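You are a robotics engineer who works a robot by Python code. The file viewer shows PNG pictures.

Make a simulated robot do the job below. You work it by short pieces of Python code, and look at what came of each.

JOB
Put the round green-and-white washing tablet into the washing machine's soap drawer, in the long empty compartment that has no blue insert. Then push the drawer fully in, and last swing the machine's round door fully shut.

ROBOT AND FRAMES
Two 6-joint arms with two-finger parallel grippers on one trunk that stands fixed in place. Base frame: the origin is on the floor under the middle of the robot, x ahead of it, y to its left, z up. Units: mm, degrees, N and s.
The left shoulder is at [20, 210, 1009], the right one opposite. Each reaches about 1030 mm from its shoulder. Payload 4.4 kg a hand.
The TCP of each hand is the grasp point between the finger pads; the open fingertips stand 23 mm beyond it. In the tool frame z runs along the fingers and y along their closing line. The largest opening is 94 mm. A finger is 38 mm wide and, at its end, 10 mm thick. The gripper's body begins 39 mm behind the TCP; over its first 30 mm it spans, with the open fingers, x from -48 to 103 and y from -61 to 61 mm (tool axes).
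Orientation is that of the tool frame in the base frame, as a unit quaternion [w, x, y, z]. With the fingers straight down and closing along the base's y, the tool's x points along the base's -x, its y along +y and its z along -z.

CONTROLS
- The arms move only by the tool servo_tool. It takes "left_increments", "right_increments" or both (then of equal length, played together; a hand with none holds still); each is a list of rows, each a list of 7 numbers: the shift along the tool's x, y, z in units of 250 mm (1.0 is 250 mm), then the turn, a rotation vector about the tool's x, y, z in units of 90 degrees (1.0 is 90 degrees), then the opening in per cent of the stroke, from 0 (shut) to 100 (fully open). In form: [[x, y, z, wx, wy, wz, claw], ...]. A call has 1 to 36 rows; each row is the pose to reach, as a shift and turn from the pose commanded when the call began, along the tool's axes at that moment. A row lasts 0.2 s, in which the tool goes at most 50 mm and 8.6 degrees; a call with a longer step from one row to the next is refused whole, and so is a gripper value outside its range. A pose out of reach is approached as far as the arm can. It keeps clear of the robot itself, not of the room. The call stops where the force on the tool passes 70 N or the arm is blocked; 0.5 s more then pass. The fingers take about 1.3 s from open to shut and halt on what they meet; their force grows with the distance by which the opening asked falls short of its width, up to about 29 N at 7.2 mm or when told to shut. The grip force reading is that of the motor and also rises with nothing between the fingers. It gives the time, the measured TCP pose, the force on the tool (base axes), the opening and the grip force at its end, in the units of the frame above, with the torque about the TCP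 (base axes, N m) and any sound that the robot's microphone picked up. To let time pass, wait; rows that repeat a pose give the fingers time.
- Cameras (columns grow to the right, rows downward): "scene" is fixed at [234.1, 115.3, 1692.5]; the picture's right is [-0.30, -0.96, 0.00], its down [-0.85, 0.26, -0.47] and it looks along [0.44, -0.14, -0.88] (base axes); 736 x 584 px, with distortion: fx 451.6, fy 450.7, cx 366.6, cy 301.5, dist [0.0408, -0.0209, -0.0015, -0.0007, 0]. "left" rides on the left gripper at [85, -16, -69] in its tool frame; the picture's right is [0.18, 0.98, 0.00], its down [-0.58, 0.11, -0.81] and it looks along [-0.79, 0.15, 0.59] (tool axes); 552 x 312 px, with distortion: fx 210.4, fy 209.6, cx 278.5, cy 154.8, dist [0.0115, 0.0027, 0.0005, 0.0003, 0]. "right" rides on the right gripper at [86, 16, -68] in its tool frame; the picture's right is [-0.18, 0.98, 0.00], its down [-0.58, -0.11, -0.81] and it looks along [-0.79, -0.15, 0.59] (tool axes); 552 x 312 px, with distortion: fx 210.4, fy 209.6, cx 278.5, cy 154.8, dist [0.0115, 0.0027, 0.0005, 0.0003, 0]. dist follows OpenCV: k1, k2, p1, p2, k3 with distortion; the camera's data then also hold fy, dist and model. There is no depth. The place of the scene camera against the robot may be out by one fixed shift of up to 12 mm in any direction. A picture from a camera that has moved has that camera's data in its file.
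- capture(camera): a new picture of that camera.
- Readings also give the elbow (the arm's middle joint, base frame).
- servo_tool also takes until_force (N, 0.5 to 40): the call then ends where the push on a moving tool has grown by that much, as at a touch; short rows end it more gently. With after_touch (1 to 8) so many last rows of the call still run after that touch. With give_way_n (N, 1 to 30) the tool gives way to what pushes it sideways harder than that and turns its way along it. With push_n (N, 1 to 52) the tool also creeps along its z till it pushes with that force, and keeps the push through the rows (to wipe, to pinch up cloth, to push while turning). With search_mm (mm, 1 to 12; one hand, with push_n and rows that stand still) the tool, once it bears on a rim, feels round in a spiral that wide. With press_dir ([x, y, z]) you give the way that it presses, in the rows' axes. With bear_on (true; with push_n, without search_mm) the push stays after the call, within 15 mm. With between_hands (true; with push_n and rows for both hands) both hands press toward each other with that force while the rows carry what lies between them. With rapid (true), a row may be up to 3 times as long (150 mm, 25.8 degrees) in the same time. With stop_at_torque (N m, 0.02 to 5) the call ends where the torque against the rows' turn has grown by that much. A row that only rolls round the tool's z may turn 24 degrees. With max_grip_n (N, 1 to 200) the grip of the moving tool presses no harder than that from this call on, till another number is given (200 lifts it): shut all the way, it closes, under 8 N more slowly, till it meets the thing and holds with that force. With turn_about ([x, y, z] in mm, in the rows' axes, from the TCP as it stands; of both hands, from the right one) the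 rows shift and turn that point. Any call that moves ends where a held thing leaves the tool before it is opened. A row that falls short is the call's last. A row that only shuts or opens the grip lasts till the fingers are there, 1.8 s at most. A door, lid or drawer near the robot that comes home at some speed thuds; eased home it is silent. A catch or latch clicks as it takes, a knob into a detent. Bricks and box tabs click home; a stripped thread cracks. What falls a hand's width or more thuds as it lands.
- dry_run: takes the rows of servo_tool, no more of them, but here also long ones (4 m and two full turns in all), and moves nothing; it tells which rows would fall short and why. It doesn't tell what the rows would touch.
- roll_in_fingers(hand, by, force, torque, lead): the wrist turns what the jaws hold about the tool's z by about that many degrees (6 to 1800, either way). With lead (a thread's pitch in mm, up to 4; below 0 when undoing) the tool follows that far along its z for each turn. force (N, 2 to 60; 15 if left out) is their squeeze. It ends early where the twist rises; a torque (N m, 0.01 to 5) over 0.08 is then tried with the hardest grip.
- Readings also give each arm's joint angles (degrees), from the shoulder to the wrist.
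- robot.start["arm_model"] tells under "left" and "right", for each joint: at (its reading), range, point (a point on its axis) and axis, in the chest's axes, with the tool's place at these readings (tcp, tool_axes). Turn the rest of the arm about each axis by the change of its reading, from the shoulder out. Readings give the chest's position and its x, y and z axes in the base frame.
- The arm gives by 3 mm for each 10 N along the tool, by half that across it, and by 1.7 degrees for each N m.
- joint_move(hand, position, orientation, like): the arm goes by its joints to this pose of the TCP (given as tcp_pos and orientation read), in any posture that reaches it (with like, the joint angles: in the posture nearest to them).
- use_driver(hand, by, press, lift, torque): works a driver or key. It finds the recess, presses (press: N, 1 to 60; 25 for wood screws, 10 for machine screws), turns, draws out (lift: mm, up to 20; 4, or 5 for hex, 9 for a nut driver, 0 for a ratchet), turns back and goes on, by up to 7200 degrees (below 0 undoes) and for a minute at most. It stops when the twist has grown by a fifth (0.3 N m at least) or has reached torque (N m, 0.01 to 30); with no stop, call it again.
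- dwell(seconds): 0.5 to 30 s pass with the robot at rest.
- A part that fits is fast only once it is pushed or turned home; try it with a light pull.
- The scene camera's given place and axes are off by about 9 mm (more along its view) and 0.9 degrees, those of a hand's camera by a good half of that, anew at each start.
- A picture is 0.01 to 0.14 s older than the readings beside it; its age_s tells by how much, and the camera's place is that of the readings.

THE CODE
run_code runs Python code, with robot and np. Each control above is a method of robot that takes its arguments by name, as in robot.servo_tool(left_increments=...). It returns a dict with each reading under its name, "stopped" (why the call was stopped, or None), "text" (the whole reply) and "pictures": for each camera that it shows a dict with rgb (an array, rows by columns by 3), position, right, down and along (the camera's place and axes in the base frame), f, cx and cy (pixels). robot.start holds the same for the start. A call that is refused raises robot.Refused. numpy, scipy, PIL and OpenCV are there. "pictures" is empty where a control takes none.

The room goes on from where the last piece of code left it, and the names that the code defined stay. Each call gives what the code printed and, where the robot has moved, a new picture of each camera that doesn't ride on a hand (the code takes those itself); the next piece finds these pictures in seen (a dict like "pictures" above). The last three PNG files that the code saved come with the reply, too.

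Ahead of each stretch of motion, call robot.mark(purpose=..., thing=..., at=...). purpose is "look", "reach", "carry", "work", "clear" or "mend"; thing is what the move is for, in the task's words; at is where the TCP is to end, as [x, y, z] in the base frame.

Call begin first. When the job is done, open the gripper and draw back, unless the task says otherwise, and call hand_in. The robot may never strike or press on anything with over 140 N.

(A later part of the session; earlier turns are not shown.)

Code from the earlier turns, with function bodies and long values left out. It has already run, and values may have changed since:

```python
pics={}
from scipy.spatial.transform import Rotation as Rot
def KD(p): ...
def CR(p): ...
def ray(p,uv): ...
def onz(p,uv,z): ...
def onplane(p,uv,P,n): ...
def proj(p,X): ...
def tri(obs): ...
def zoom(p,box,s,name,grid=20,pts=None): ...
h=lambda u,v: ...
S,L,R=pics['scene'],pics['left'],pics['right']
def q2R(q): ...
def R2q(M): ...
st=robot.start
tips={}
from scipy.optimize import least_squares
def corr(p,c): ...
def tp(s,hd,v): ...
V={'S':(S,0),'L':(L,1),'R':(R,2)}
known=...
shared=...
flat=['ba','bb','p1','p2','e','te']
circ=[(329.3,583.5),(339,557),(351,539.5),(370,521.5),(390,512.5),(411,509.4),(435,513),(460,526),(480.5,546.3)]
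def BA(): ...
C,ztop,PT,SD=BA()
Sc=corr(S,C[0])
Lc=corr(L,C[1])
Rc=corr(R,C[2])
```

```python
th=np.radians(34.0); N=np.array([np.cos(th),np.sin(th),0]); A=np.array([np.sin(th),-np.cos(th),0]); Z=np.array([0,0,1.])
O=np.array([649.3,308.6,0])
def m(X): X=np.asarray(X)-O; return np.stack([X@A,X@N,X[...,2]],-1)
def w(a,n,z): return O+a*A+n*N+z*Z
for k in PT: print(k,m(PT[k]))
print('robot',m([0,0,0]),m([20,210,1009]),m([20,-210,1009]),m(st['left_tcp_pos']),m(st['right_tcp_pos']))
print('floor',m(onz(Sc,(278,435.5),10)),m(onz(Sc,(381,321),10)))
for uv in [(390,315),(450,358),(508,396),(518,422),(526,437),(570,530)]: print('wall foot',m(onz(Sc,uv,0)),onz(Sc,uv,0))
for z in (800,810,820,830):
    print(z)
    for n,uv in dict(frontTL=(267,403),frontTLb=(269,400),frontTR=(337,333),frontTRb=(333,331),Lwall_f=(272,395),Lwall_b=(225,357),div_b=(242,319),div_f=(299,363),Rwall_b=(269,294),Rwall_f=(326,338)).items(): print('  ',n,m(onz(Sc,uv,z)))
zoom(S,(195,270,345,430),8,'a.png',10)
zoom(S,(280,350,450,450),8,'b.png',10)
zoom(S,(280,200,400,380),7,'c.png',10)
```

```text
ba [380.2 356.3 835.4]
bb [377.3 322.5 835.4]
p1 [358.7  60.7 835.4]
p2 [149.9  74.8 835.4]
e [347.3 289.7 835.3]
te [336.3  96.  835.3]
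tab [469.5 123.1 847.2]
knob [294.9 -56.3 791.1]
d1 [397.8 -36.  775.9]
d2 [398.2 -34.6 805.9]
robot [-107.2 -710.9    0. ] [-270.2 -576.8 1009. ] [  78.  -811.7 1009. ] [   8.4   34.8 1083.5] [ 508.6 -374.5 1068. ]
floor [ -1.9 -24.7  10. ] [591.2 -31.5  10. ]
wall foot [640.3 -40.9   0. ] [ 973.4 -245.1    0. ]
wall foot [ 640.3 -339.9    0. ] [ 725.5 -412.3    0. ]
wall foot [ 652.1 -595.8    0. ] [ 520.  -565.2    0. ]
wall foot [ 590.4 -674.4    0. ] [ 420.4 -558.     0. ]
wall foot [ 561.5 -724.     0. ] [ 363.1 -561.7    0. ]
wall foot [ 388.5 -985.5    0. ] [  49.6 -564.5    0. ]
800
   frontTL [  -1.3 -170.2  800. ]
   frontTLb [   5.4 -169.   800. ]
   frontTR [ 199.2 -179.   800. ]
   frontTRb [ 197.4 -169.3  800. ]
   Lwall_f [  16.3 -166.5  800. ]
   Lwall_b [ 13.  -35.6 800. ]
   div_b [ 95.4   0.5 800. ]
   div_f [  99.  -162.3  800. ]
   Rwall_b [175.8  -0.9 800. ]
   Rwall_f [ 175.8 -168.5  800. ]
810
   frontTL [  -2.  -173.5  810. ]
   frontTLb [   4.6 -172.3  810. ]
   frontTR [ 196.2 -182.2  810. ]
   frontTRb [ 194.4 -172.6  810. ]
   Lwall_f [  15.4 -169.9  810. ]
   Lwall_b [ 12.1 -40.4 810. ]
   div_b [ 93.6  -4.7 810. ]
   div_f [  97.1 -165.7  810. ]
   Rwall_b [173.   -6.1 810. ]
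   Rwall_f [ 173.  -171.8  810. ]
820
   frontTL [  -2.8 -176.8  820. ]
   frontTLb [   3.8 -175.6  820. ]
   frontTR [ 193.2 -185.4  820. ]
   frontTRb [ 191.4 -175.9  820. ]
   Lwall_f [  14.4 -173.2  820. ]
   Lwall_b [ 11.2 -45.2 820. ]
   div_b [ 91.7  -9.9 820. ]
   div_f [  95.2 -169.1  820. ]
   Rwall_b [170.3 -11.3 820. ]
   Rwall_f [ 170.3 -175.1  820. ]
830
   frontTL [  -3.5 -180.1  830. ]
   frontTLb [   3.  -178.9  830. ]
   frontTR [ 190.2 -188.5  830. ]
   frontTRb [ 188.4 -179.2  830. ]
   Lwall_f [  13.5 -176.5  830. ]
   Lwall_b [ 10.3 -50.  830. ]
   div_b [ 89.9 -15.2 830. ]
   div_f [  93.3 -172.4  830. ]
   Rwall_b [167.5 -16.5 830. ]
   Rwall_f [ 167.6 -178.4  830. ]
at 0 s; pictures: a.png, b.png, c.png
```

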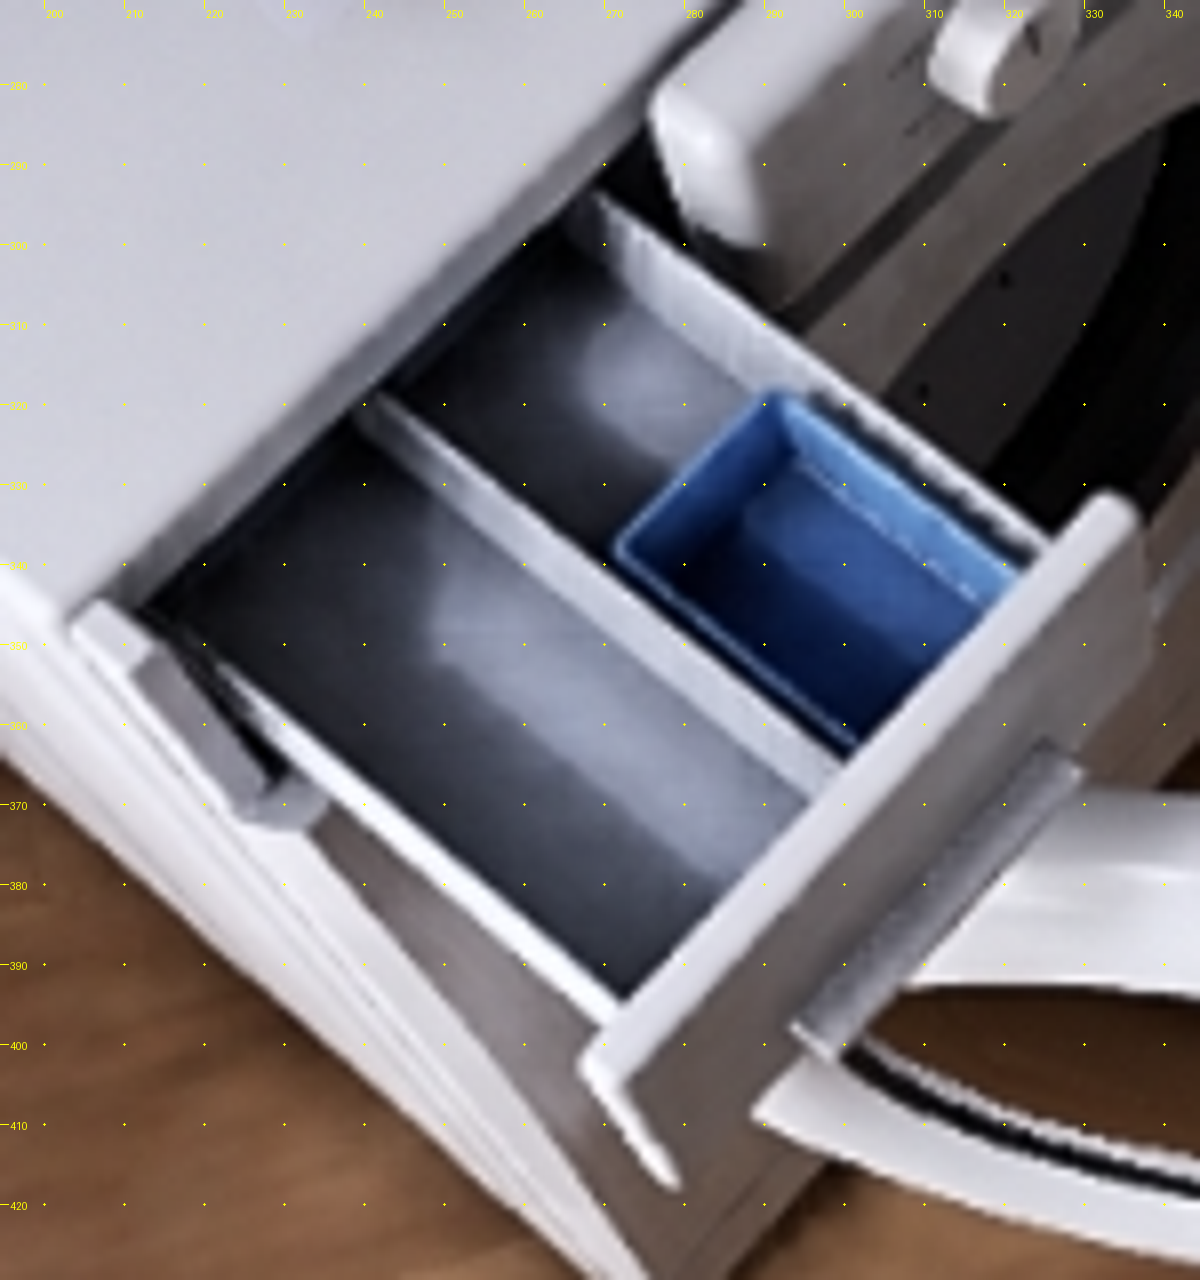

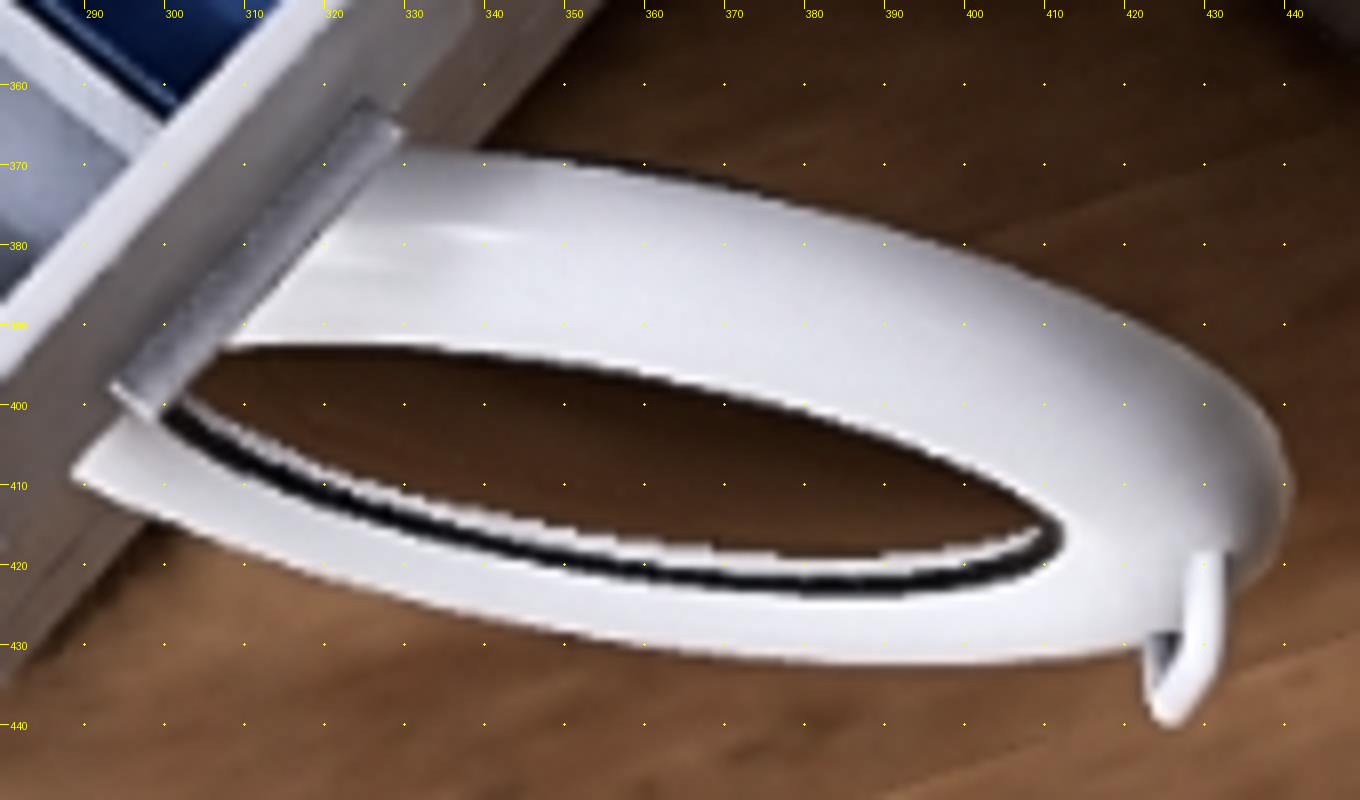

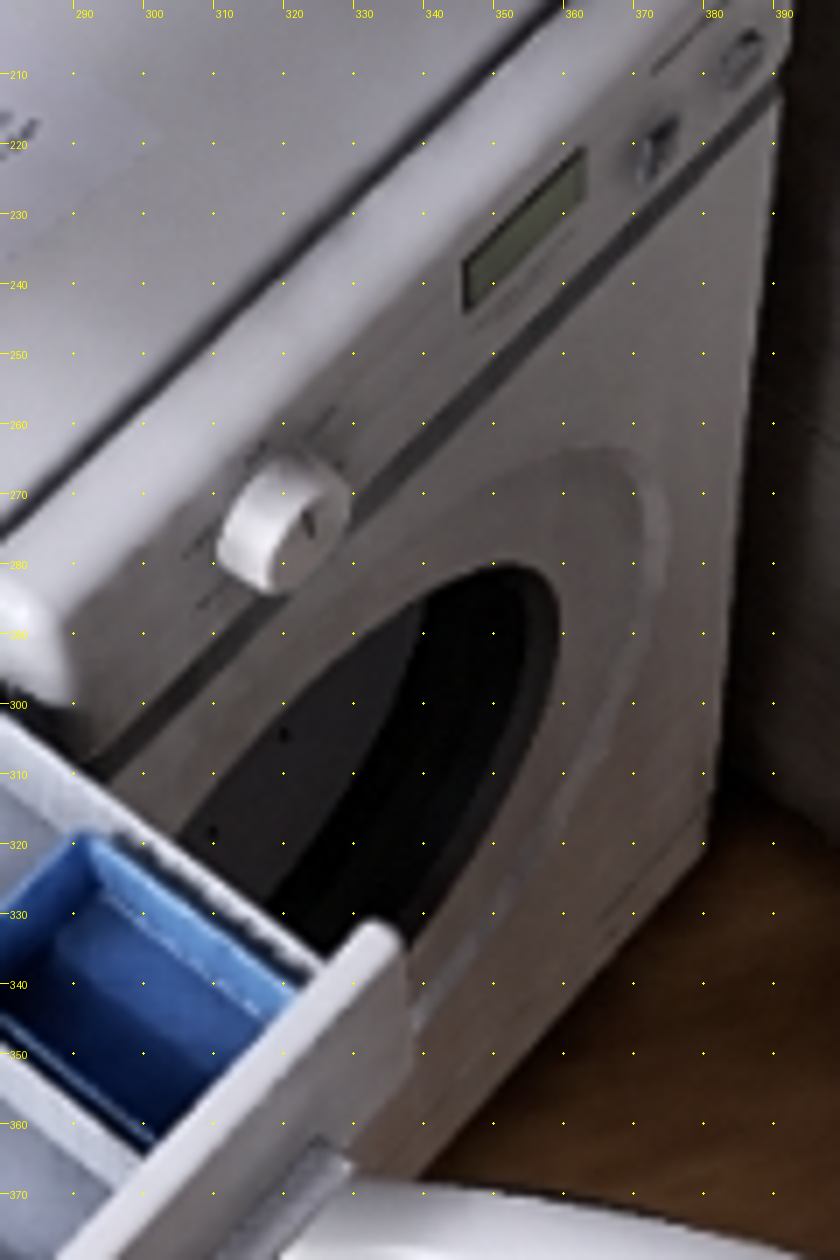

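```python
cur=dict(st)
def pose(hd,s=None):
    s=s or cur; return np.array(s[hd+'_tcp_pos'],float),q2R(s[hd+'_orientation'])
def row(P0,M0,P,M,g):
    return list(M0.T@(np.array(P)-P0)/250)+list(np.degrees(Rot.from_matrix(M0.T@M).as_rotvec())/90)+[float(g)]
def frame(z,x):
    z=np.array(z,float);z/=np.linalg.norm(z);x=np.array(x,float);x=x-(x@z)*z;x/=np.linalg.norm(x);return np.stack([x,np.cross(z,x),z],1)
def dry(hd,poses,g=100):
    P0,M0=pose(hd)
    try: r=robot.dry_run(**{hd+'_increments':[row(P0,M0,P,M,g) for P,M in poses]}); return r['text']
    except robot.Refused as e: return 'REF '+str(e)
T=PT['tab'].copy()
for hd,sh in [('left',(20,210,0)),('right',(20,-210,0))]:
    u=T-sh;u[2]=0;u/=np.linalg.norm(u)
    for tilt in (0,30,45,60,75):
        t=np.radians(tilt);z=u*np.sin(t)-Z*np.cos(t)
        M=frame(z,-u)
        print(hd,tilt,dry(hd,[(T-10*z+[0,0,5],M)]))
```

```text
left 0 left hand would fall short: row 1 (row 1: the arm is stretched; short by 254.0 mm and 6.0 degrees; no clear posture reaches the last pose from here)
left 30 left hand would fall short: row 1 (row 1: the arm is stretched; short by 138.0 mm and 9.0 degrees; no clear posture reaches the last pose from here)
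left 45 left hand would fall short: row 1 (row 1: the arm is stretched; short by 67.0 mm and 6.0 degrees; no clear posture reaches the last pose from here)
left 60 left hand would fall short: row 1 (row 1: the arm is stretched; short by 11.0 mm and 1.0 degrees; no clear posture reaches the last pose from here)
left 75 left hand would fall short: row 1 (row 1: joint 4 at its end (1 is at the shoulder); short by 69.0 mm and 11.0 degrees; another posture of the arm reaches the last pose)
right 0 right hand would fall short: row 1 (row 1: the arm is stretched; short by 216.0 mm and 4.0 degrees; no clear posture reaches the last pose from here)
right 30 right hand would fall short: row 1 (row 1: the arm is stretched; short by 108.0 mm and 7.0 degrees; no clear posture reaches the last pose from here)
right 45 right hand would fall short: row 1 (row 1: the arm is stretched; short by 50.0 mm and 4.0 degrees; no clear posture reaches the last pose from here)
right 60 every row is in reach
right 75 right hand would fall short: row 1 (row 1: joint 4 at its end (1 is at the shoulder); short by 85.0 mm and 13.0 degrees; no clear posture reaches the last pose from here)
at 0 s; pictures: scene
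```

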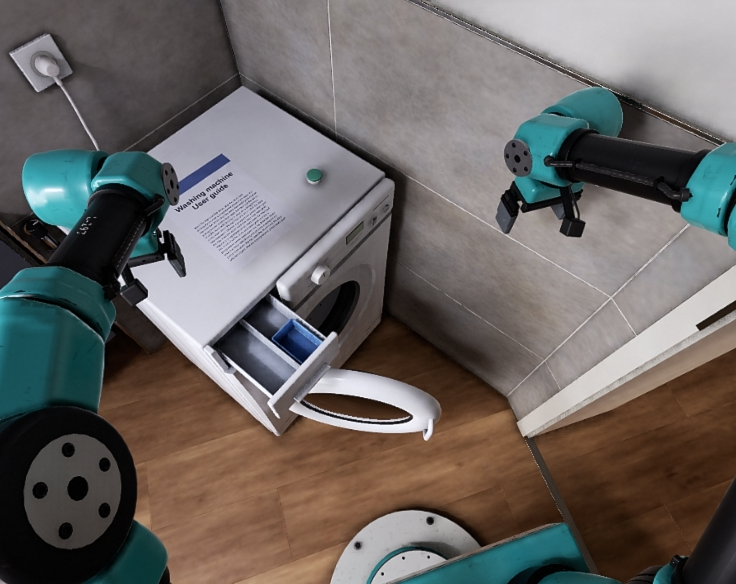

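```python
AM=st['arm_model']; CH=np.array([0,0.8,1008.6])
def fk(hd,q,full=False):
    a=AM[hd]; Rm=np.eye(3); t=np.zeros(3); pts=[];axs=[]
    for i in range(7):
        p=np.array(a['point'][i]); ax=np.array(a['axis'][i])
        pts.append(Rm@p+t+CH); axs.append(Rm@ax)
        if i==2: continue
        Ri=Rot.from_rotvec(ax/np.linalg.norm(ax)*np.radians(q[i]-a['at'][i])).as_matrix()
        t=Rm@(p-Ri@p)+t; Rm=Rm@Ri
    P=Rm@np.array(a['tcp'])+t+CH; M=Rm@np.array(a['tool_axes']).T
    return (P,M,np.array(pts),np.array(axs)) if full else (P,M)
J=[0,1,3,4,5,6]
def ik(hd,P,M,q0,it=60):
    rg=np.array(AM[hd]['range']); q=np.array(q0,float)
    for k in range(it):
        p,mm,pts,axs=fk(hd,q,True)
        e=np.r_[P-p,200*Rot.from_matrix(M@mm.T).as_rotvec()]
        if np.linalg.norm(e)<.05: break
        Jm=np.array([np.r_[np.cross(axs[i],p-pts[i]),200*axs[i]] for i in J]).T
        dq=np.degrees(Jm.T@np.linalg.solve(Jm@Jm.T+(4+np.linalg.norm(e)*10)*np.eye(6),e))
        dq*=min(1,20/np.abs(dq).max()); q[J]+=dq; q=np.clip(q,rg[:,0],rg[:,1])
    return q,np.linalg.norm(e)
def allik(hd,P,M,n=40):
    rg=np.array(AM[hd]['range']); rng=np.random.default_rng(0); out=[]
    for k in range(n):
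        q0=rng.uniform(rg[:,0],rg[:,1]); q0[0]=rng.uniform(-50,50); q0[1]=rng.uniform(20,110)
        q,e=ik(hd,P,M,q0)
        if e<.5 and not any(np.abs(q-o).max()<4 for o in out): out.append(q)
    return out
def grasp_pose(T,yaw,tilt,clear=2,back=3):
    u=np.array([np.cos(np.radians(yaw)),np.sin(np.radians(yaw)),0]);t=np.radians(tilt)
    M=frame(u*np.sin(t)-Z*np.cos(t),Z)
    c=np.array([T[0],T[1],ztop+clear])+back*u
    return c-M@np.array([-19,0,23]),M
import time
for hd,y0 in [('left',-12),('right',11)]:
    for tilt in (50,55,60,63):
        for dy in (-30,-15,0,15,30):
            P,M=grasp_pose(T,y0+dy,tilt)
            s=allik(hd,P,M,14)
            if s: print(hd,tilt,y0+dy,P,[x.round().tolist() for x in s])
```

```text
left 63 -12 [1005.2  -10.   864.7] [[-11.0, 90.0, 0.0, 30.0, -89.0, 8.0, -109.0], [-13.0, 93.0, 0.0, 20.0, -59.0, 12.0, -139.0]]
right 63 -4 [1005.1  -11.2  864.7] [[-12.0, 92.0, 0.0, 25.0, -93.0, 23.0, -98.0], [-12.0, 95.0, 0.0, 19.0, -85.0, 24.0, -106.0]]
right 63 11 [1005.2  -13.5  864.7] [[-7.0, 87.0, 0.0, 35.0, -111.0, 7.0, -88.0], [-13.0, 97.0, 0.0, 9.0, -40.0, 17.0, -158.0]]
at 0 s; pictures: none, as the robot has not moved
```

```python
def links(hd,q):
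    P,M,pts,axs=fk(hd,q,True)
    f=pts[4]+((pts[5]-pts[4])@axs[4])*axs[4]
    return dict(elbow=pts[3],fore0=pts[4],fore1=f,wrist=pts[5],tcp=P,ax6=(pts[5]-f)/np.linalg.norm(pts[5]-f))
for hd,y0 in [('left',-12),('right',11)]:
    print(hd,links(hd,AM[hd]['at']))
    for tilt in (61,63,65,68,72):
        for dy in (-25,-15,-8,0,8,15,25):
            P,M=grasp_pose(T,y0+dy,tilt)
            for q in allik(hd,P,M,14):
                l=links(hd,q)
                print(hd,tilt,y0+dy,q.round().tolist(),'elb',l['elbow'].round(),'fore1',m(l['fore1']).round(),'wr',m(l['wrist']).round())
l=links('right',AM['right']['at']); l2=links('left',AM['left']['at'])
zoom(S,(480,70,736,260),5,'a.png',20,proj(Sc,np.array([l[k] for k in('elbow','fore0','fore1','wrist','tcp')]+[l['fore1']-l['ax6']*d for d in (20,40,60)]+[l['wrist']+Z*d for d in (40,80,120)])))
zoom(S,(0,120,220,340),5,'b.png',20,proj(Sc,np.array([l2[k] for k in('elbow','fore0','fore1','wrist','tcp')]+[l2['fore1']-l2['ax6']*d for d in (20,40,60)]+[l2['wrist']+Z*d for d in (40,80,120)])))
```

```text
left {'elbow': array([ 314.,  316., 1359.]), 'fore0': array([ 438.6,  303.9, 1351.8]), 'fore1': array([ 668. ,  253.3, 1260.9]), 'wrist': array([ 683.2,  322.2, 1260.9]), 'tcp': array([ 683.4,  322.1, 1083.9]), 'ax6': array([ 0.2,  1. , -0. ])}
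left 63 -12 [-11.0, 90.0, 0.0, 30.0, -89.0, 8.0, -109.0] elb [ 480.  116. 1002.] fore1 [344. -30. 886.] wr [350.   7. 945.]
left 63 -12 [-13.0, 93.0, 0.0, 20.0, -59.0, 12.0, -139.0] elb [472.  88. 980.] fore1 [371. -46. 904.] wr [350.   7. 945.]
left 63 -4 [-13.0, 93.0, 0.0, 23.0, -84.0, 17.0, -110.0] elb [473.  92. 978.] fore1 [367. -47. 886.] wr [367.  -8. 945.]
left 65 -20 [-7.0, 89.0, 0.0, 31.0, -109.0, -2.0, -94.0] elb [484. 143. 998.] fore1 [311.   2. 875.] wr [332.  23. 939.]
left 65 -20 [-10.0, 89.0, 0.0, 31.0, -77.0, 0.0, -125.0] elb [ 481.  124. 1008.] fore1 [336. -24. 886.] wr [332.  23. 939.]
left 65 -12 [-8.0, 89.0, 0.0, 31.0, -117.0, 6.0, -83.0] elb [ 484.  136. 1002.] fore1 [320.  -9. 876.] wr [347.   5. 939.]
left 65 -12 [-14.0, 97.0, 0.0, 12.0, -49.0, 14.0, -149.0] elb [466.  76. 953.] fore1 [378. -49. 906.] wr [347.   5. 939.]
left 65 -4 [-10.0, 90.0, 0.0, 30.0, -107.0, 15.0, -87.0] elb [479. 115. 996.] fore1 [344. -33. 875.] wr [365. -11. 939.]
left 65 -4 [-13.0, 98.0, 0.0, 13.0, -74.0, 18.0, -121.0] elb [465.  76. 944.] fore1 [378. -54. 884.] wr [365. -11. 939.]
left 68 -27 [-4.0, 94.0, 0.0, 17.0, -126.0, -15.0, -80.0] elb [482. 150. 949.] fore1 [288.  36. 865.] wr [316.  38. 930.]
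left 68 -27 [-7.0, 89.0, 0.0, 31.0, -90.0, -9.0, -116.0] elb [484. 143. 998.] fore1 [311.  -1. 871.] wr [316.  38. 930.]
left 68 -20 [-4.0, 96.0, 0.0, 11.0, -151.0, -12.0, -53.0] elb [479. 145. 933.] fore1 [286.  42. 878.] wr [328.  20. 930.]
left 68 -20 [-13.0, 90.0, 0.0, 25.0, -34.0, 3.0, -167.0] elb [ 476.   99. 1002.] fore1 [363. -39. 915.] wr [328.  20. 930.]
left 68 -12 [-6.0, 89.0, 0.0, 29.0, -143.0, 5.0, -57.0] elb [485. 150. 993.] fore1 [301.  13. 875.] wr [343.   1. 930.]
left 68 -12 [-14.0, 100.0, 0.0, 6.0, -46.0, 13.0, -152.0] elb [460.  68. 928.] fore1 [378. -52. 899.] wr [343.   1. 930.]
left 68 -4 [-9.0, 90.0, 0.0, 32.0, -125.0, 15.0, -70.0] elb [482. 129. 998.] fore1 [327. -20. 868.] wr [362. -15. 930.]
left 68 -4 [-13.0, 101.0, 0.0, 7.0, -75.0, 17.0, -121.0] elb [459.  70. 919.] fore1 [376. -55. 874.] wr [362. -15. 930.]
left 68 3 [-11.0, 93.0, 0.0, 26.0, -111.0, 22.0, -81.0] elb [476. 102. 978.] fore1 [357. -44. 865.] wr [379. -27. 930.]
left 68 3 [-13.0, 99.0, 0.0, 14.0, -95.0, 22.0, -98.0] elb [465.  78. 939.] fore1 [374. -55. 865.] wr [379. -27. 930.]
left 72 -27 [-4.0, 100.0, 0.0, 8.0, -124.0, -17.0, -81.0] elb [473. 139. 908.] fore1 [287.  34. 851.] wr [311.  35. 917.]
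left 72 -27 [-9.0, 88.0, 0.0, 33.0, -60.0, -11.0, -145.0] elb [ 483.  131. 1010.] fore1 [328. -21. 878.] wr [311.  35. 917.]
left 72 -20 [-4.0, 101.0, 0.0, 3.0, -142.0, -12.0, -61.0] elb [469. 133. 896.] fore1 [287.  33. 858.] wr [323.  17. 917.]
left 72 -4 [-8.0, 89.0, 0.0, 32.0, -143.0, 16.0, -54.0] elb [484. 140. 996.] fore1 [314.  -8. 863.] wr [358. -20. 917.]
left 72 -4 [-12.0, 104.0, 0.0, 3.0, -83.0, 14.0, -114.0] elb [453.  70. 894.] fore1 [368. -53. 856.] wr [358. -20. 917.]
left 72 3 [-10.0, 92.0, 0.0, 30.0, -128.0, 23.0, -66.0] elb [479. 116. 985.] fore1 [341. -34. 856.] wr [376. -32. 917.]
left 72 3 [-12.0, 102.0, 0.0, 8.0, -99.0, 21.0, -95.0] elb [458.  74. 909.] fore1 [370. -54. 850.] wr [376. -32. 917.]
right {'elbow': array([ 267.8, -329.5, 1388.5]), 'fore0': array([ 389.9, -312.1, 1365.2]), 'fore1': array([ 603.2, -252.7, 1245.1]), 'wrist': array([ 622.1, -320.8, 1245.1]), 'tcp': array([ 622.1, -320.8, 1068.1]), 'ax6': array([ 0.3, -1. ,  0. ])}
right 61 3 [-11.0, 90.0, 0.0, 29.0, -88.0, 17.0, -106.0] elb [ 479. -113. 1004.] fore1 [352. -35. 891.] wr [386. -16. 951.]
right 61 3 [-13.0, 95.0, 0.0, 17.0, -66.0, 20.0, -128.0] elb [471. -86. 967.] fore1 [335. -17. 902.] wr [386. -16. 951.]
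right 61 11 [-10.0, 88.0, 0.0, 32.0, -82.0, 9.0, -115.0] elb [ 482. -126. 1016.] fore1 [366. -43. 895.] wr [406. -27. 951.]
right 61 11 [-13.0, 93.0, 0.0, 17.0, -47.0, 16.0, -151.0] elb [473. -91. 980.] fore1 [343. -18. 921.] wr [406. -27. 951.]
right 63 -4 [-12.0, 92.0, 0.0, 25.0, -93.0, 23.0, -98.0] elb [ 476. -100.  984.] fore1 [340. -27. 883.] wr [367.  -8. 945.]
right 63 -4 [-12.0, 95.0, 0.0, 19.0, -85.0, 24.0, -106.0] elb [471. -88. 965.] fore1 [332. -20. 885.] wr [367.  -8. 945.]
right 63 3 [-9.0, 88.0, 0.0, 33.0, -106.0, 15.0, -89.0] elb [ 483. -129. 1012.] fore1 [368. -48. 882.] wr [384. -20. 945.]
right 63 3 [-13.0, 98.0, 0.0, 10.0, -63.0, 20.0, -132.0] elb [466. -77. 943.] fore1 [331. -16. 898.] wr [384. -20. 945.]
right 63 11 [-7.0, 87.0, 0.0, 35.0, -111.0, 7.0, -88.0] elb [ 485. -148. 1017.] fore1 [395. -61. 882.] wr [404. -30. 945.]
right 63 11 [-13.0, 97.0, 0.0, 9.0, -40.0, 17.0, -158.0] elb [468. -80. 953.] fore1 [340. -16. 921.] wr [404. -30. 945.]
right 65 -4 [-10.0, 90.0, 0.0, 30.0, -107.0, 22.0, -84.0] elb [ 480. -115.  998.] fore1 [352. -39. 875.] wr [365. -11. 939.]
right 65 -4 [-13.0, 99.0, 0.0, 12.0, -82.0, 24.0, -111.0] elb [465. -78. 938.] fore1 [328. -18. 879.] wr [365. -11. 939.]
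right 65 3 [-8.0, 87.0, 0.0, 35.0, -118.0, 15.0, -77.0] elb [ 484. -139. 1014.] fore1 [380. -56. 877.] wr [382. -23. 939.]
right 65 3 [-13.0, 100.0, 0.0, 6.0, -63.0, 19.0, -132.0] elb [462. -73. 926.] fore1 [330. -17. 892.] wr [382. -23. 939.]
right 65 11 [-6.0, 87.0, 0.0, 34.0, -131.0, 6.0, -69.0] elb [ 487. -160. 1013.] fore1 [415. -69. 879.] wr [403. -34. 939.]
right 65 11 [-13.0, 99.0, 0.0, 5.0, -38.0, 17.0, -160.0] elb [464. -75. 936.] fore1 [338. -17. 917.] wr [403. -34. 939.]
right 65 19 [-3.0, 94.0, 0.0, 12.0, -160.0, -15.0, -44.0] elb [ 483. -161.  946.] fore1 [469. -75. 894.] wr [425. -41. 939.]
right 65 19 [-11.0, 87.0, 0.0, 31.0, -45.0, 3.0, -156.0] elb [ 480. -119. 1020.] fore1 [360. -36. 913.] wr [425. -41. 939.]
right 65 26 [-3.0, 90.0, 0.0, 24.0, -130.0, -14.0, -78.0] elb [ 487. -170.  976.] fore1 [457. -76. 877.] wr [446. -46. 939.]
right 65 26 [-4.0, 89.0, 0.0, 27.0, -123.0, -12.0, -84.0] elb [ 487. -170.  986.] fore1 [449. -76. 875.] wr [446. -46. 939.]
right 68 -4 [-9.0, 89.0, 0.0, 33.0, -120.0, 23.0, -72.0] elb [ 482. -127. 1003.] fore1 [363. -48. 868.] wr [362. -15. 930.]
right 68 -4 [-12.0, 102.0, 0.0, 7.0, -84.0, 22.0, -110.0] elb [460. -73. 915.] fore1 [328. -20. 868.] wr [362. -15. 930.]
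right 68 3 [-7.0, 87.0, 0.0, 36.0, -133.0, 15.0, -63.0] elb [ 486. -149. 1013.] fore1 [394. -64. 871.] wr [379. -27. 930.]
right 68 3 [-12.0, 103.0, 0.0, 2.0, -66.0, 18.0, -130.0] elb [456. -70. 906.] fore1 [330. -21. 880.] wr [379. -27. 930.]
right 68 11 [-4.0, 87.0, 0.0, 31.0, -155.0, 4.0, -46.0] elb [ 488. -169. 1004.] fore1 [439. -75. 883.] wr [401. -38. 930.]
right 68 19 [-3.0, 99.0, 0.0, 3.0, -157.0, -17.0, -47.0] elb [ 475. -150.  910.] fore1 [466. -77. 882.] wr [424. -46. 930.]
right 68 26 [-2.0, 97.0, 0.0, 8.0, -138.0, -19.0, -68.0] elb [ 478. -157.  921.] fore1 [468. -78. 869.] wr [445. -51. 930.]
right 68 26 [-7.0, 86.0, 0.0, 36.0, -73.0, -9.0, -132.0] elb [ 486. -150. 1020.] fore1 [395. -63. 881.] wr [445. -50. 930.]
right 72 -4 [-8.0, 89.0, 0.0, 35.0, -133.0, 24.0, -60.0] elb [ 484. -136. 1003.] fore1 [374. -57. 859.] wr [358. -20. 917.]
right 72 -4 [-11.0, 104.0, 0.0, 3.0, -91.0, 21.0, -104.0] elb [454. -73. 892.] fore1 [332. -26. 852.] wr [358. -20. 917.]
right 72 3 [-8.0, 92.0, 0.0, 10.0, 121.0, -12.0, 41.0] elb [ 482. -132.  977.] fore1 [430. -48. 961.] wr [376. -32. 917.]
right 72 3 [-6.0, 87.0, 0.0, 36.0, -148.0, 17.0, -49.0] elb [ 487. -157. 1010.] fore1 [407. -70. 866.] wr [376. -32. 917.]
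right 72 19 [-12.0, 88.0, 0.0, 25.0, -0.0, 0.0, 160.0] elb [ 479. -111. 1018.] fore1 [361. -28. 941.] wr [423. -52. 917.]
right 72 26 [-2.0, 101.0, 0.0, 3.0, -130.0, -19.0, -75.0] elb [ 471. -147.  893.] fore1 [459. -80. 852.] wr [444. -56. 917.]
right 72 26 [-8.0, 86.0, 0.0, 37.0, -54.0, -11.0, -151.0] elb [ 484. -143. 1025.] fore1 [381. -58. 885.] wr [444. -56. 917.]
at 0 s; pictures: a.png, b.png
```

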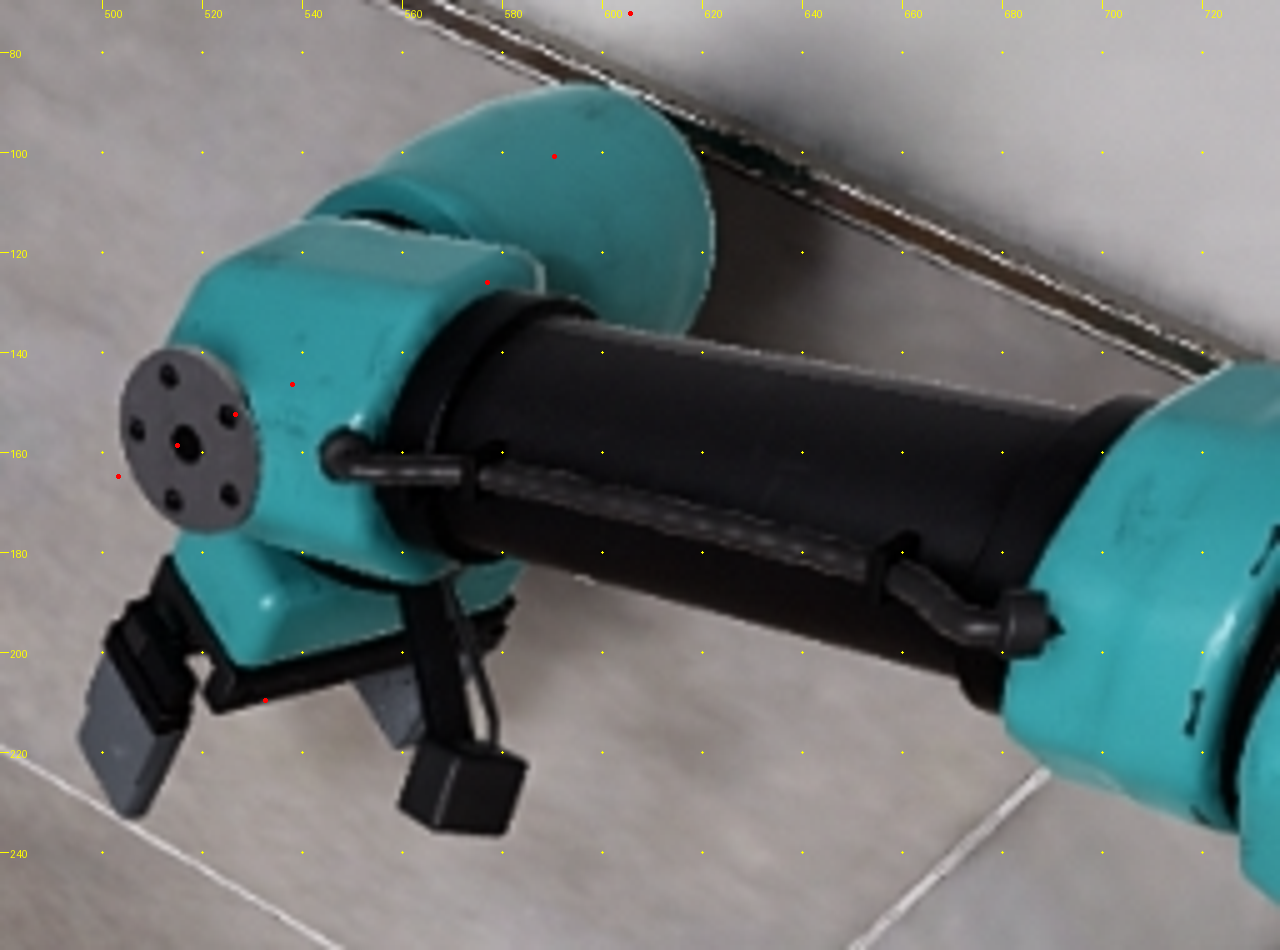

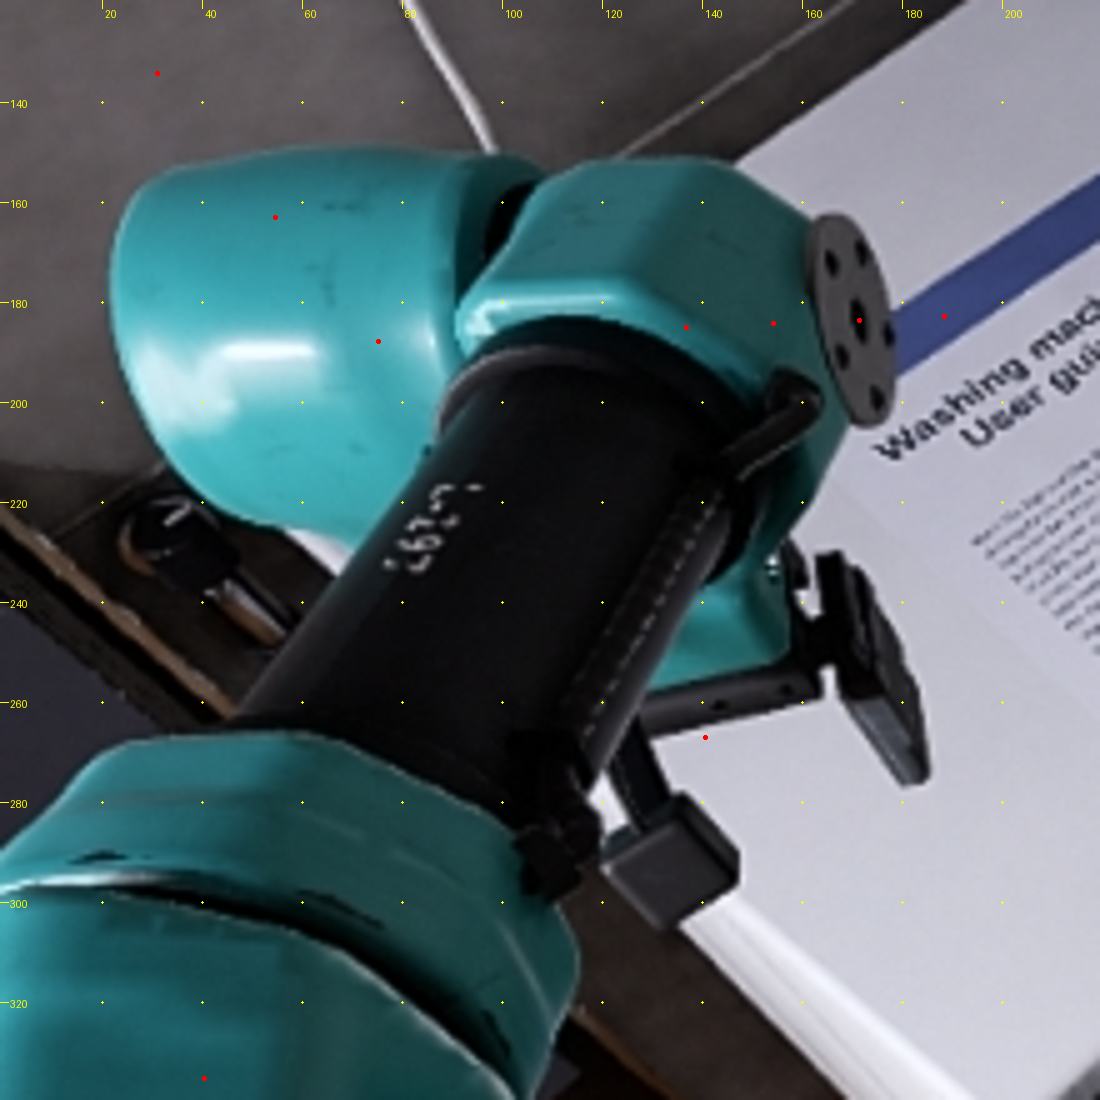

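```python
Pr,Mr=pose('right');Pl,Ml=pose('left')
X,e=tri([(Sc,(523,212)),(Rc,(415,184))]); print('plate corner R',Mr.T@(X-Pr),e)
X,e=tri([(Sc,(164,259.5)),(Lc,(123,207))]); print('plate corner L',Ml.T@(X-Pl),e)
def smin(hd,q):
    p,mm,pts,axs=fk(hd,q,True)
    Jm=np.array([np.r_[np.cross(axs[i],p-pts[i]),200*axs[i]] for i in J]).T
    return np.linalg.svd(Jm)[1][-1]*np.sign(np.linalg.det(Jm))
def lowblock(hd,q):
    l=links(hd,q); d=-l['ax6']; r=-Z-(-Z@d)*d; r/=np.linalg.norm(r)
    c=[l['fore1']+35*d+42*r,l['fore1']+41*d+26*r,l['fore1']-35*d+42*r]
    return m(min(c,key=lambda x:x[2]))
hd='right'
for j5 in (-20,-35,-50,-65,-80):
  for j4 in (12,20,28,34):
    def f(x):
        q=np.array([x[0],x[1],0,j4,j5,x[2],x[3]]);P,M=fk(hd,q)
        u=M[:,2]*[1,1,0];u/=np.linalg.norm(u)
        c=P+M@np.array([-19,0,23])
        return np.r_[c-(np.array([T[0],T[1],ztop+2])+3*u),200*M[2,1]]
    o=least_squares(f,[-13,93,22,-197-j5])
    if o.cost<.01:
        x=o.x;q=np.array([x[0],x[1],0,j4,j5,x[2],x[3]]);P,M=fk(hd,q)
        print(q,'tilt %.1f yaw %.1f'%(np.degrees(np.arccos(-M[2,2])),np.degrees(np.arctan2(M[1,2],M[0,2]))),'smin %.1f'%smin(hd,q),lowblock(hd,q))
for tilt in (54,56,58,60):
    P,M=grasp_pose(T,8,tilt); M2=M@Rot.from_euler('z',150,degrees=True).as_matrix()
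    q,e=ik(hd,P,M2,[-11,90,0,29,-70,17,30],200)
    print(tilt,q,round(e,1),dry(hd,[(P-[80,10,-50],M2),(P,M2)]))
```

```text
plate corner R [ 26.1  45.9 -39.4] [0.3, 0.3]
plate corner L [ 25.5 -46.3 -38.8] [0.7, 0.7]
[ -12.4   94.1    0.    12.   -20.    14.7 -179.9] tilt 64.4 yaw 17.1 smin -9.8 [319.3  -8.1 898.7]
[ -12.1   90.6    0.    20.   -20.     9.6 -180.4] tilt 65.1 yaw 18.5 smin 1.5 [389.4 -31.4 896.9]
[ -11.5   87.7    0.    28.   -20.     0.8 -181. ] tilt 69.0 yaw 19.8 smin -5.1 [391.  -39.2 885.5]
[ -10.8   86.3    0.    34.   -20.   -10.4 -181.7] tilt 75.6 yaw 20.6 smin -23.7 [390.7 -49.1 864.6]
[ -12.7   95.1    0.    12.   -35.    16.2 -163.4] tilt 62.7 yaw 13.1 smin -13.1 [321.2 -11.1 878.7]
[ -12.3   91.3    0.    20.   -35.    12.  -164.1] tilt 62.5 yaw 15.5 smin -2.7 [326.3 -16.2 880.2]
[ -11.4   88.1    0.    28.   -35.     4.1 -165.6] tilt 65.4 yaw 18.8 smin -3.4 [332.4 -26.9 873.2]
[ -10.3   86.3    0.    34.   -35.    -5.9 -167.4] tilt 70.9 yaw 22.0 smin -15.7 [338.3 -39.8 857.9]
[ -12.8   96.2    0.    12.   -50.    18.1 -146.5] tilt 61.8 yaw 8.1 smin -14.5 [326.8 -14.1 860.4]
[ -12.4   92.2    0.    20.   -50.    14.8 -147.2] tilt 60.7 yaw 11.0 smin -4.3 [333.2 -19.  864.9]
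[ -11.3   88.6    0.    28.   -50.     7.5 -149.4] tilt 62.4 yaw 15.9 smin -1.4 [342.9 -30.5 861.7]
[  -9.9   86.4    0.    34.   -50.    -2.4 -152.4] tilt 67.0 yaw 21.5 smin -9.7 [354.2 -45.1 849.9]
[ -12.8   97.3    0.    12.   -65.    20.4 -129.4] tilt 62.4 yaw 2.4 smin -15.4 [334.8 -16.  844. ]
[ -12.4   93.1    0.    20.   -65.    18.  -129.7] tilt 60.2 yaw 5.2 smin -4.4 [341.2 -19.9 851.3]
[ -11.3   89.1    0.    28.   -65.    11.1 -132.4] tilt 60.5 yaw 11.3 smin 1.2 [353.5 -31.4 852.2]
[  -9.5   86.6    0.    34.   -65.     0.7 -136.7] tilt 64.1 yaw 19.4 smin -4.4 [370.2 -47.7 843.8]
[ -12.6   98.4    0.    12.   -80.    23.2 -112.5] tilt 64.6 yaw -3.4 smin -16.0 [343.7 -15.  829.2]
[ -12.3   94.1    0.    20.   -80.    21.8 -112.1] tilt 61.7 yaw -1.4 smin -3.8 [348.5 -17.1 838.5]
[ -11.2   89.8    0.    28.   -80.    15.5 -114.6] tilt 60.3 yaw 5.1 smin 4.7 [361.6 -28.1 843.6]
[  -9.2   86.8    0.    34.   -80.     4.1 -120.3] tilt 62.1 yaw 15.7 smin 1.1 [384.  -46.1 839.9]
54 [-13.7  91.6   0.   19.5 -45.5  21.9   0.6] 16.8 right hand would fall short: row 2 (row 2: the arm is stretched; short by 18.0 mm and 0.0 degrees; no clear posture reaches the last pose from here)
56 [-12.5  88.7   0.   27.6 -59.1  16.8  14. ] 9.0 right hand would fall short: row 2 (row 2: the arm is stretched; short by 10.0 mm and 0.0 degrees; no clear posture reaches the last pose from here)
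58 [-12.4  90.6   0.   24.  -59.8  16.7  14.2] 4.1 right hand would fall short: row 2 (row 2: the arm is stretched; short by 6.0 mm and 0.0 degrees; no clear posture reaches the last pose from here)
60 [-11.8  90.6   0.   25.1 -66.5  14.7  20.6] 0.0 every row is in reach
at 0 s; pictures: scene
```

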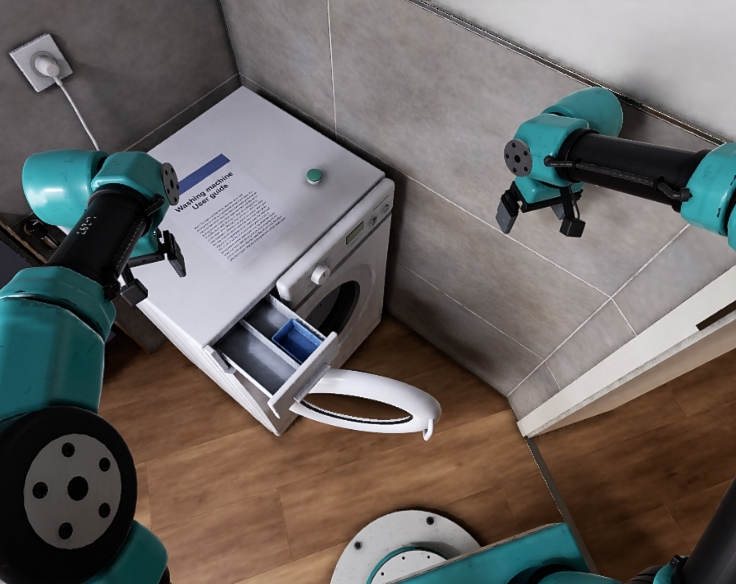

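```python
from scipy.spatial.transform import Slerp
from scipy.interpolate import CubicSpline, PchipInterpolator
cmd={hd:pose(hd,st) for hd in('left','right')}
def timed(dense,vmax=42,wmax=7.6,ramp=3,g0=100,g1=None,gspan=(0,1)):
    Ps=np.array([d[0] for d in dense]);Rs=Rot.from_matrix(np.array([d[1] for d in dense]))
    vm=np.interp(np.linspace(0,1,len(Ps)-1),np.linspace(0,1,np.size(vmax)),np.atleast_1d(vmax))
    ds=np.maximum(np.linalg.norm(np.diff(Ps,axis=0),axis=1)/vm,np.degrees((Rs[:-1].inv()*Rs[1:]).magnitude())/wmax)+1e-9
    s=np.r_[0,np.cumsum(ds)]; n=1
    while True:
        k=np.arange(n); v=np.minimum(1,np.minimum(k+1,n-k)/(ramp+.5))
        if v.sum()>=s[-1]: break
        n+=1
    ss=np.minimum(np.cumsum(v)/v.sum()*s[-1],s[-1]); sl=Slerp(s,Rs); g1=g0 if g1 is None else g1
    return [(np.array([np.interp(x,s,Ps[:,i]) for i in range(3)]),sl(x).as_matrix(),np.interp(x/s[-1],gspan,(g0,g1))) for x in ss]
def rows_of(hd,path):
    P0,M0=cmd[hd]; out=[];prev=np.zeros(3)
    for P,M,g in path:
        r=row(P0,M0,P,M,g); v=np.array(r[3:6]); nv=np.linalg.norm(v)
        if nv>1e-6:
            v2=v*(nv-4)/nv
            if np.linalg.norm(v2-prev)<np.linalg.norm(v-prev): v=v2
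        prev=v; r[3:6]=list(v); out.append([float(x) for x in r])
    return out
def sim(hd,path,every=2,q=None):
    q=np.array(cur[hd+'_joint angles'] if q is None else q,float)
    for i,(P,M,g) in enumerate(path):
        q,e=ik(hd,P,M,q,100); l=links(hd,q)
        if i%every==0 or i==len(path)-1: print(i,q[J].round(),'e%.1f s%.0f'%(e,smin(hd,q)),'tcp',m(P).round(),'cam',m(P+M@[95,16,-69]).round(),'wr',m(l['wrist']).round(),'f1',m(l['fore1']).round(),'el',m(l['elbow']).round())
    return q
def go(hd,path,**kw):
    global cur
    r=robot.servo_tool(**{hd+'_increments':rows_of(hd,path)},**kw); cur={**cur,**r}
    P,M=pose(hd); Pc,Mc=path[-1][:2]
    print(r['text']); print('err',P-Pc,np.degrees(Rot.from_matrix(M@Mc.T).as_rotvec()),'m',m(P))
    cmd[hd]=(P,M) if (r['stopped'] or np.linalg.norm(P-Pc)>4) else (np.array(Pc),Mc)
    return r
def jline(hd,qs,n=200):
    qs=np.array(qs,float); t=np.linspace(0,1,len(qs)); f=CubicSpline(t,qs,bc_type='natural')
    return [fk(hd,f(x)) for x in np.linspace(0,1,n)]
def anchor(hd,dense):
    P0,M0=cmd[hd]; dP=P0-dense[0][0]; dR=Rot.from_matrix(M0@dense[0][1].T).as_rotvec(); n=len(dense)-1
    return [(P+dP*(1-i/n),Rot.from_rotvec(dR*(1-i/n)).as_matrix()@M) for i,(P,M) in enumerate(dense)]
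Pg,Mg=grasp_pose(T,8,60)
Pp,Mp=grasp_pose(T,8,50,clear=55,back=-45)
qp,e=ik('right',Pp,Mp,[-11,80,0,45,-60,20,-135],200); print(qp,e,Pp,smin('right',qp))
q0=np.array(st['right_joint angles'])
path1=timed(anchor('right',jline('right',[q0,qp])),g0=100,g1=75)
sim('right',path1)
rw=np.array(rows_of('right',path1)); print(len(rw),np.linalg.norm(np.diff(rw[:,3:6],axis=0),axis=1).max()*90)
print(robot.dry_run(right_increments=rw.tolist())['text'])
def handcam(hd,P,M):
    c={'left':Lc,'right':Rc}[hd]; P0,M0=pose(hd,st); q=dict(c); D=M@M0.T
    q['position']=P+D@(c['position']-P0)
    for k in('right','down','along'): q[k]=D@c[k]
    return q
print(proj(handcam('right',Pp,Mp),T))
```

```text
[ -13.7   74.3    0.    50.1  -66.7   18.9 -125.7] 0.009074162705746257 [964.  -18.9 919.7] 18.618375068447282
0 [ -4.  28.  94. -23.  61.  14.] e0.0 s98 tcp [ 511. -369. 1067.] cam [ 446. -441. 1134.] wr [ 509. -370. 1244.] f1 [ 442. -348. 1243.] el [ 317. -669. 1386.]
2 [ -4.  30.  92. -26.  58.   5.] e0.0 s92 tcp [ 521. -340. 1060.] cam [ 466. -424. 1122.] wr [ 510. -347. 1236.] f1 [ 442. -327. 1233.] el [ 321. -649. 1375.]
4 [ -5.  34.  88. -30.  55.  -6.] e0.0 s85 tcp [ 532. -299. 1050.] cam [ 495. -397. 1107.] wr [ 509. -314. 1225.] f1 [ 441. -297. 1217.] el [ 324. -622. 1360.]
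6 [ -6.  38.  84. -33.  52. -17.] e0.0 s78 tcp [ 540. -259. 1040.] cam [ 523. -363. 1093.] wr [ 507. -283. 1212.] f1 [ 438. -269. 1201.] el [ 326. -595. 1343.]
8 [ -7.  42.  81. -37.  48. -29.] e0.0 s71 tcp [ 544. -219. 1030.] cam [ 549. -325. 1082.] wr [ 502. -252. 1198.] f1 [ 434. -242. 1183.] el [ 326. -570. 1324.]
10 [ -8.  46.  77. -40.  45. -40.] e0.0 s64 tcp [ 546. -180. 1019.] cam [ 570. -282. 1074.] wr [ 496. -223. 1183.] f1 [ 428. -216. 1164.] el [ 325. -545. 1305.]
12 [ -8.  49.  74. -43.  41. -51.] e0.0 s58 tcp [ 544. -141. 1008.] cam [ 585. -235. 1068.] wr [ 487. -195. 1167.] f1 [ 421. -191. 1145.] el [ 322. -522. 1285.]
14 [ -9.  53.  70. -47.  38. -62.] e0.0 s51 tcp [ 539. -104.  997.] cam [ 593. -186. 1064.] wr [ 477. -169. 1150.] f1 [ 412. -167. 1124.] el [ 318. -500. 1264.]
16 [-10.  57.  67. -50.  35. -73.] e0.0 s45 tcp [530. -69. 985.] cam [ 592. -135. 1062.] wr [ 466. -143. 1132.] f1 [ 401. -145. 1103.] el [ 312. -479. 1242.]
18 [-11.  60.  63. -54.  31. -84.] e0.0 s39 tcp [519. -35. 973.] cam [ 582.  -84. 1060.] wr [ 452. -120. 1113.] f1 [ 390. -124. 1081.] el [ 305. -459. 1220.]
20 [-12.  64.  60. -57.  28. -95.] e0.0 s33 tcp [505.  -2. 960.] cam [ 564.  -36. 1057.] wr [ 438.  -98. 1093.] f1 [ 377. -105. 1058.] el [ 297. -441. 1197.]
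22 [ -12.   68.   56.  -60.   25. -106.] e0.0 s28 tcp [487.  28. 947.] cam [ 536.    9. 1053.] wr [ 421.  -77. 1073.] f1 [ 363.  -87. 1034.] el [ 287. -425. 1173.]
24 [ -13.   71.   53.  -64.   22. -116.] e0.0 s23 tcp [467.  56. 932.] cam [ 501.   49. 1046.] wr [ 404.  -59. 1052.] f1 [ 348.  -71. 1010.] el [ 277. -410. 1149.]
26 [ -14.   74.   51.  -66.   19. -124.] e0.0 s19 tcp [451.  74. 922.] cam [ 472.   74. 1039.] wr [ 391.  -46. 1037.] f1 [337. -61. 993.] el [ 269. -400. 1131.]
27 [ -14.   74.   50.  -67.   19. -126.] e0.0 s19 tcp [447.  78. 920.] cam [ 465.   78. 1037.] wr [ 388.  -44. 1033.] f1 [335. -59. 990.] el [ 267. -399. 1128.]
28 7.890936128294821
every row is in reach
[[278.1  85. ]]
at 0 s; pictures: scene
```

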